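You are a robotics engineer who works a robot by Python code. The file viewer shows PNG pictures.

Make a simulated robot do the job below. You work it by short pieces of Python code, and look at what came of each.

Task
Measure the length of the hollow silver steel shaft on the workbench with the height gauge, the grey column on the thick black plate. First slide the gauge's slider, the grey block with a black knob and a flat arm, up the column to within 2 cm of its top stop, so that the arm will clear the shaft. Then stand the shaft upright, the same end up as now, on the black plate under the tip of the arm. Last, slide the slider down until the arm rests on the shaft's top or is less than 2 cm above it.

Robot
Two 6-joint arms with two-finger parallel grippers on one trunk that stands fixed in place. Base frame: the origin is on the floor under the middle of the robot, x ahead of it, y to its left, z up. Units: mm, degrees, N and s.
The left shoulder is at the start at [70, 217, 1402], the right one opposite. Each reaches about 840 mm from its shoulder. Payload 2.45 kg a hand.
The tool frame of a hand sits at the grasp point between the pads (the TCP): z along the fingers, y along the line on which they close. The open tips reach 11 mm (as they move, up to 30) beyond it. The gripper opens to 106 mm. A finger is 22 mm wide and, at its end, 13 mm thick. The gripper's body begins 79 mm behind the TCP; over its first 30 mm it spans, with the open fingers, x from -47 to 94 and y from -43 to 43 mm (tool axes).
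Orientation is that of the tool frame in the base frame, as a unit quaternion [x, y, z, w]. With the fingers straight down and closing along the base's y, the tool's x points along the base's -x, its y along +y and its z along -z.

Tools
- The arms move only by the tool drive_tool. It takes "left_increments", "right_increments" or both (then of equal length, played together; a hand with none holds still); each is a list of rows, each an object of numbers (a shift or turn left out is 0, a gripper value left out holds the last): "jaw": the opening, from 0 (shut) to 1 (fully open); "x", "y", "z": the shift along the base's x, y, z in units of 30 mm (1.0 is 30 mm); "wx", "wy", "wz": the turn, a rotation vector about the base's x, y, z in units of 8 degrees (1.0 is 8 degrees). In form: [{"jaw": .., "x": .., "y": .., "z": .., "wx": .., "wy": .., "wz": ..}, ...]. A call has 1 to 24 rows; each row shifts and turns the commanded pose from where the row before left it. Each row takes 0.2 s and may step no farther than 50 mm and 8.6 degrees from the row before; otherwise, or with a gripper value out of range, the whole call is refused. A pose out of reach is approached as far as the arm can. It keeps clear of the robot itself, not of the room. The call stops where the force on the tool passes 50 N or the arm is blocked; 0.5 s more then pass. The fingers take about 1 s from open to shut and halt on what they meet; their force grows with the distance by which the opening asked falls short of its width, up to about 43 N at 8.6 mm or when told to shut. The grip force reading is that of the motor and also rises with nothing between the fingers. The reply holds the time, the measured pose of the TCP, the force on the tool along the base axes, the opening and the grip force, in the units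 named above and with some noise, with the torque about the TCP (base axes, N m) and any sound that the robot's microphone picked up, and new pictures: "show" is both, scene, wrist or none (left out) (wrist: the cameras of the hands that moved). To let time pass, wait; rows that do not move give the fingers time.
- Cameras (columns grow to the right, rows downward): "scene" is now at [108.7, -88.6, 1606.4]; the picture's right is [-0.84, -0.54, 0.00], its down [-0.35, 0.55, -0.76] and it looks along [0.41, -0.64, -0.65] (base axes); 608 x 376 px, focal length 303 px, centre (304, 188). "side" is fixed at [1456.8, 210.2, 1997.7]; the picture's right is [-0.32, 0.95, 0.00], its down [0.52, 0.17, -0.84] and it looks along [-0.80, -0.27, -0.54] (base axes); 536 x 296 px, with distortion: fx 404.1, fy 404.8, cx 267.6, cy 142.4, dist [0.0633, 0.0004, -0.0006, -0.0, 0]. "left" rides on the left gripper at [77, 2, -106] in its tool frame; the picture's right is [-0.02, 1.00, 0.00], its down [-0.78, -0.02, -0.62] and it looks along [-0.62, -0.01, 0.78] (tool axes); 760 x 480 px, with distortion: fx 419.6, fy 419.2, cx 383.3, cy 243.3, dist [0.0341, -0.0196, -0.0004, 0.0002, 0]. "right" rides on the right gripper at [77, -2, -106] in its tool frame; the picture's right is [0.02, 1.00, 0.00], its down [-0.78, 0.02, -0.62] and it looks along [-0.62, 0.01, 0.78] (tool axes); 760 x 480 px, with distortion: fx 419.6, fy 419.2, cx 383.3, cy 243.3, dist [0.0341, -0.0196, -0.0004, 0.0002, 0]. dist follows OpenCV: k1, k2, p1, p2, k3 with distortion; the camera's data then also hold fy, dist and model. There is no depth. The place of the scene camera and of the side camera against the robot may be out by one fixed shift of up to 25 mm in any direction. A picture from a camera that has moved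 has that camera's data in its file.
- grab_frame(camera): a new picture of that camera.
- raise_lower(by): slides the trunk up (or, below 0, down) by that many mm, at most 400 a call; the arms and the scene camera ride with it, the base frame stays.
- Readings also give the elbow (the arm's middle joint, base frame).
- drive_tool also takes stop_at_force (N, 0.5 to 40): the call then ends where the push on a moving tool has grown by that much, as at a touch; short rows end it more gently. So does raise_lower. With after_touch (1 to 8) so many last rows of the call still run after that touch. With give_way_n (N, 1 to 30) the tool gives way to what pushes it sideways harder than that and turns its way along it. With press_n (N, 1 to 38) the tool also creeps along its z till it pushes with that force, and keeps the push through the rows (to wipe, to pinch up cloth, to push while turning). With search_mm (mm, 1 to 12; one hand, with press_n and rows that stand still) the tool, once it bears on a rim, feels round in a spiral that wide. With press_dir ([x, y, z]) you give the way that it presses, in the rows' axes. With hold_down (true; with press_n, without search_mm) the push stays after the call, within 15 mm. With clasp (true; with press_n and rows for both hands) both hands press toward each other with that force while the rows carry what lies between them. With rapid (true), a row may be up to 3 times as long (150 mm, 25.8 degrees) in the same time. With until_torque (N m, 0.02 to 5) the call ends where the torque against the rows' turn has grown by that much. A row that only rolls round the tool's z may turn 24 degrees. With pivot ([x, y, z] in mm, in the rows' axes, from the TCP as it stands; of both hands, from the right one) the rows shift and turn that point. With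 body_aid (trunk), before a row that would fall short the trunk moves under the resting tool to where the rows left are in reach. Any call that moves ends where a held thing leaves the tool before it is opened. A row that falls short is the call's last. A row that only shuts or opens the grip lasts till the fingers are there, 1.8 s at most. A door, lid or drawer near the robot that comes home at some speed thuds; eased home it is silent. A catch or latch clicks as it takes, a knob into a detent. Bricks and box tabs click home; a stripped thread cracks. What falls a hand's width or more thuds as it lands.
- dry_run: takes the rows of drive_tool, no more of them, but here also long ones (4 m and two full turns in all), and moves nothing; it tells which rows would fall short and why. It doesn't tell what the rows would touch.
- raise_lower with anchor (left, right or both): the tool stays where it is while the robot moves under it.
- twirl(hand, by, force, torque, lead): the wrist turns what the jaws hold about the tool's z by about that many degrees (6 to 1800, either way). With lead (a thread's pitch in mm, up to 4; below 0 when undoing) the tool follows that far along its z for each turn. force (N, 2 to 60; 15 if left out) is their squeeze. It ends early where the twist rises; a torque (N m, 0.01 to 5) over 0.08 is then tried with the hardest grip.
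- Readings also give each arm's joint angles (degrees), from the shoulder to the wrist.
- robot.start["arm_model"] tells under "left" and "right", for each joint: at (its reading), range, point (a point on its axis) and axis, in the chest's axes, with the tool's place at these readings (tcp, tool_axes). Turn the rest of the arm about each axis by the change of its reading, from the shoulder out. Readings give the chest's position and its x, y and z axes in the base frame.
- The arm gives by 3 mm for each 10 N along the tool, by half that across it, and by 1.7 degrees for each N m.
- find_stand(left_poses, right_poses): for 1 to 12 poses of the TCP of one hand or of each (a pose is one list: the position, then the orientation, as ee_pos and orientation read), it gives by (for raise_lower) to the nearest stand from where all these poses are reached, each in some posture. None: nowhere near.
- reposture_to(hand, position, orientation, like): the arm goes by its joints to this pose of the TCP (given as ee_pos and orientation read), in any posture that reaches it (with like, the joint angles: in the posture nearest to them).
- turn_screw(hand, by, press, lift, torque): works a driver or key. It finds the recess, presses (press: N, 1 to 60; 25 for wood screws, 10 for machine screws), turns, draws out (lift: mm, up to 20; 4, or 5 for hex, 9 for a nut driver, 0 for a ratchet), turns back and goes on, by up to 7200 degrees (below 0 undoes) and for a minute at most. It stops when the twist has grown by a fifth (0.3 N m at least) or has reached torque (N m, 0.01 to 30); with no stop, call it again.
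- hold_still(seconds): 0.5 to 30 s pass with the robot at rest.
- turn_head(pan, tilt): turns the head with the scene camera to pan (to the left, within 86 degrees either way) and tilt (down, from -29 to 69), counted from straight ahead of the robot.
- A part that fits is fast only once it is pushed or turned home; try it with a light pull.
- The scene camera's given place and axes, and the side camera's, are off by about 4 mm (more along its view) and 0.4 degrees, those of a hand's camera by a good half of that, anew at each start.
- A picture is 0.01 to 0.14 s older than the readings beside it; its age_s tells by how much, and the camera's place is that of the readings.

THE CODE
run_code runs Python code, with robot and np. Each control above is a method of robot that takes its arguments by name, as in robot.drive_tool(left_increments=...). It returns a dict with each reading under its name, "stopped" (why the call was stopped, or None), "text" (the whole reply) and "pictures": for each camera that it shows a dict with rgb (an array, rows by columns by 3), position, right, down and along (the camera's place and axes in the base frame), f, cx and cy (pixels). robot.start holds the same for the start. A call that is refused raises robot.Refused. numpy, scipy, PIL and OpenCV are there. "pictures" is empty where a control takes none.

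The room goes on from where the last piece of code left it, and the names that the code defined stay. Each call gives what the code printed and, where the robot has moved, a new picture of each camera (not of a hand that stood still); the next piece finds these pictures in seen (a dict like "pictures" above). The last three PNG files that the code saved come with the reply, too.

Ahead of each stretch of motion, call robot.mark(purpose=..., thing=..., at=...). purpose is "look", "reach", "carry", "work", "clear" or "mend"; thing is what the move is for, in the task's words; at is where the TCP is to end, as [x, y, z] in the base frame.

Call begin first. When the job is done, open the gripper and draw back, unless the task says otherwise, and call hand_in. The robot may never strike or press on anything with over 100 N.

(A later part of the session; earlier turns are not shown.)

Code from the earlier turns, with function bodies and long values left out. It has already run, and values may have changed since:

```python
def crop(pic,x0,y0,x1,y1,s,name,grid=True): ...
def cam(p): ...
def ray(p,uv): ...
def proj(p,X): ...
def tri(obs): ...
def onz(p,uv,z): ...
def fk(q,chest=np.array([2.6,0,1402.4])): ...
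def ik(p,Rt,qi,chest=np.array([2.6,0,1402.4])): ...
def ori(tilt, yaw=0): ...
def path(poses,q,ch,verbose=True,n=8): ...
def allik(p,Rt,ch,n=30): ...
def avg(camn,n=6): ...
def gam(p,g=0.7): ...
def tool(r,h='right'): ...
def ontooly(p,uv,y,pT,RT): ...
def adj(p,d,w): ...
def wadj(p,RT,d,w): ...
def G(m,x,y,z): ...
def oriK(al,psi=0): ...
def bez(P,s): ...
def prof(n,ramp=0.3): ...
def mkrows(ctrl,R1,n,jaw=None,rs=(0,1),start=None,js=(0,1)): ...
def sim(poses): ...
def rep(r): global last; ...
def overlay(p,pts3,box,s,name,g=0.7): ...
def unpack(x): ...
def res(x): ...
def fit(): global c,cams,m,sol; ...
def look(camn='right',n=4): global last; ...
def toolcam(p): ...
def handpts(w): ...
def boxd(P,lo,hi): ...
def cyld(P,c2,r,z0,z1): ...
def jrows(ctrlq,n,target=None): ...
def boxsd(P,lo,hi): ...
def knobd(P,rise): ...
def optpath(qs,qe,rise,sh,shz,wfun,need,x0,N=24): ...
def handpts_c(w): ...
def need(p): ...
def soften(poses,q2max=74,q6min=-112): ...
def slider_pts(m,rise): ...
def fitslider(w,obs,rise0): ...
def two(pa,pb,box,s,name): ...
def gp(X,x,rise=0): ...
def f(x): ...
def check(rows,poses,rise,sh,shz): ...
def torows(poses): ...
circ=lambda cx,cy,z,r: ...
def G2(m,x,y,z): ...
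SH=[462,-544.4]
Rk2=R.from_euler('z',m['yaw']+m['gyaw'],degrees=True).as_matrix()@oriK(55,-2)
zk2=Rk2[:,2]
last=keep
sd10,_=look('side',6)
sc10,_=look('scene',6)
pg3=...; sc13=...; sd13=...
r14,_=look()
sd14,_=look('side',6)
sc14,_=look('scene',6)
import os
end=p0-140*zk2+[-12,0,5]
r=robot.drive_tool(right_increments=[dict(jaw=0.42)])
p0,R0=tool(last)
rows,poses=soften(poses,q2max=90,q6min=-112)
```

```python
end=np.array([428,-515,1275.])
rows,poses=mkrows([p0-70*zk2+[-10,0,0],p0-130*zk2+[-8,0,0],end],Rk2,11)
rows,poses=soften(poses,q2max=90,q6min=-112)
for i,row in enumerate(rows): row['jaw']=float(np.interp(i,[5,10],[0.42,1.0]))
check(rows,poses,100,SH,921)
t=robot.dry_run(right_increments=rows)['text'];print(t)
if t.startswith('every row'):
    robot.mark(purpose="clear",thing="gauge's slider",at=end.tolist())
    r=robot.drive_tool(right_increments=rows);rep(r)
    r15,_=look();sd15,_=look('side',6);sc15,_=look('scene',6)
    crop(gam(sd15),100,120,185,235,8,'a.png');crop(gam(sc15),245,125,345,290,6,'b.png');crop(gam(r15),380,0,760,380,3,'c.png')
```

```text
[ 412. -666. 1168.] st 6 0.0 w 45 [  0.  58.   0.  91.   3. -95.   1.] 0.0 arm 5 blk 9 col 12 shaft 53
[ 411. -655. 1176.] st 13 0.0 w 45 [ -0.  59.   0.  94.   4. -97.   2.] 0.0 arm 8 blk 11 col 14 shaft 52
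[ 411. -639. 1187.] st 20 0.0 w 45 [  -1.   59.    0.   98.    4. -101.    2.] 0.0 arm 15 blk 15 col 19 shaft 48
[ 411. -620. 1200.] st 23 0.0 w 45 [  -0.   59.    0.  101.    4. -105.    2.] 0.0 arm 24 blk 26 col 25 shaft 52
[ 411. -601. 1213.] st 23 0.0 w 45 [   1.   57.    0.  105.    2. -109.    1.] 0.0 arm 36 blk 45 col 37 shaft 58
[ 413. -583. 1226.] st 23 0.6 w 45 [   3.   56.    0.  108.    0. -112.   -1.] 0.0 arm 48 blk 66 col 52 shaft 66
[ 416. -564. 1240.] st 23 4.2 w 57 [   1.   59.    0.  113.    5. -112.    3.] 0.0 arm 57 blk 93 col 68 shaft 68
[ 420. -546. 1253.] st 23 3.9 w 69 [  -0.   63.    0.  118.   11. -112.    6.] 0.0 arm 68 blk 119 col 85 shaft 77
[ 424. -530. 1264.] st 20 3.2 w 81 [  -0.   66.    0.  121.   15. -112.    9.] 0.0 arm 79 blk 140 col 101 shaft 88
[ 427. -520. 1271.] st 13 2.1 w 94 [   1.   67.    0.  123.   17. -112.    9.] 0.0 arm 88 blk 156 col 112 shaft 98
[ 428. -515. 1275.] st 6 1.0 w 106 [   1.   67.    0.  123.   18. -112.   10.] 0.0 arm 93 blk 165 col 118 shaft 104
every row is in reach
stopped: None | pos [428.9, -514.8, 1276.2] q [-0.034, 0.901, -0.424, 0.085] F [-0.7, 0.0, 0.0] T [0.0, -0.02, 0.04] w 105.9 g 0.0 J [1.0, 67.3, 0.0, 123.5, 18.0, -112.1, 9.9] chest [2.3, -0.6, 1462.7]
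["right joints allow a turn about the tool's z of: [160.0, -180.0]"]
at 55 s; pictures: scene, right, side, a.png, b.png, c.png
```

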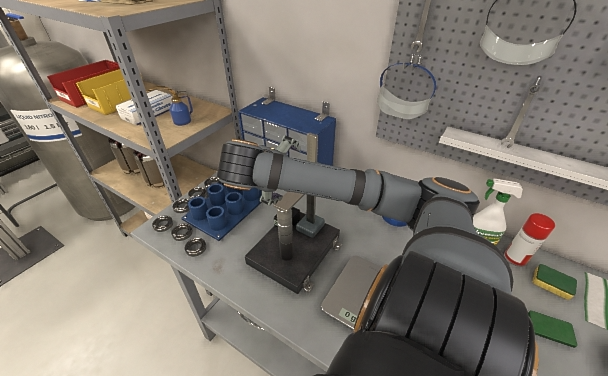

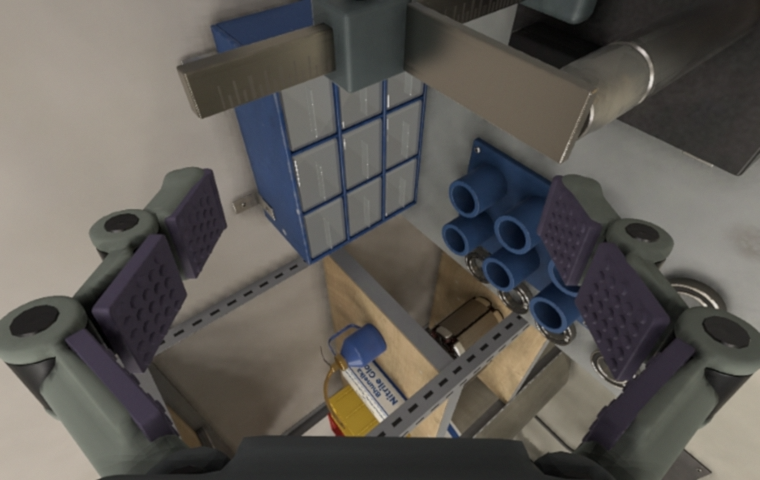

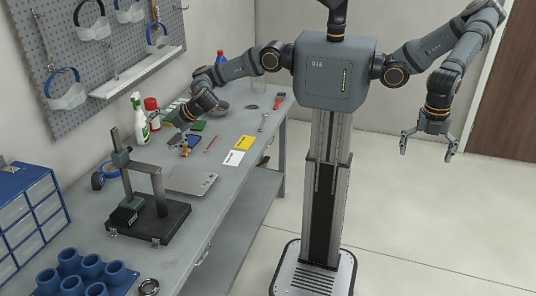

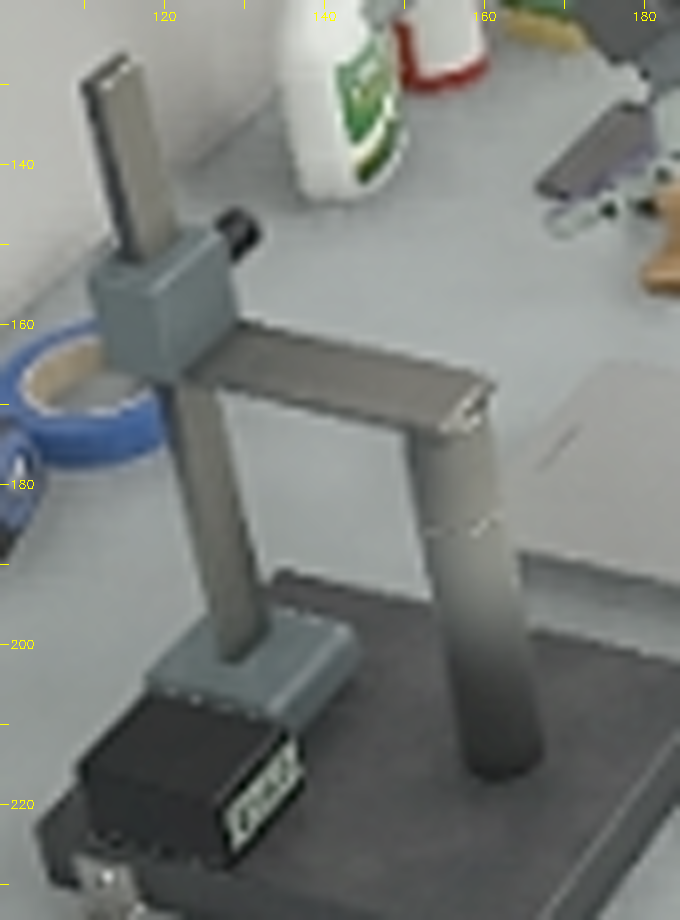

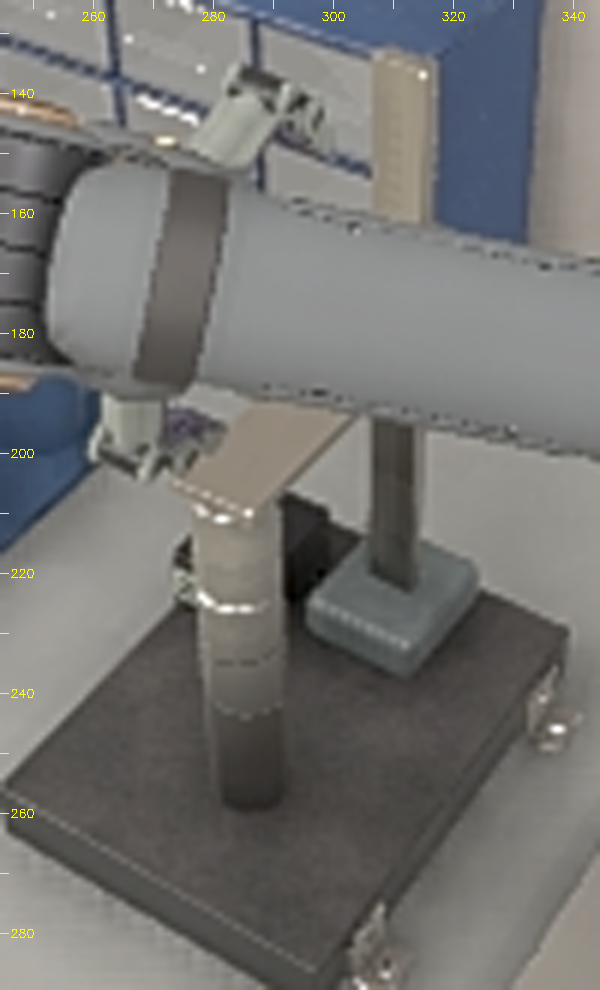

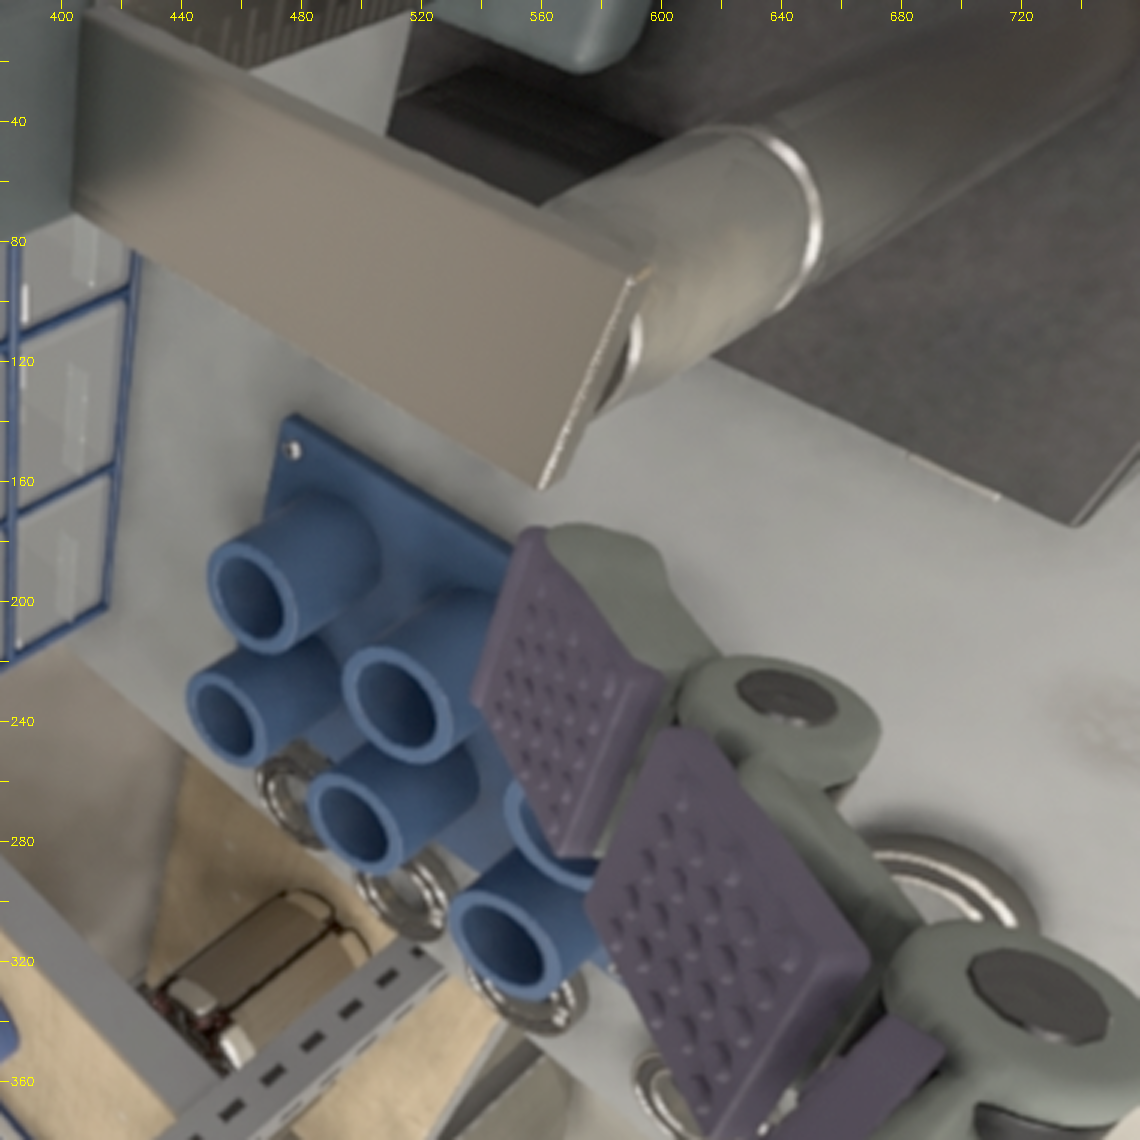

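Request:
hand_in()

```text
Handed in.
```

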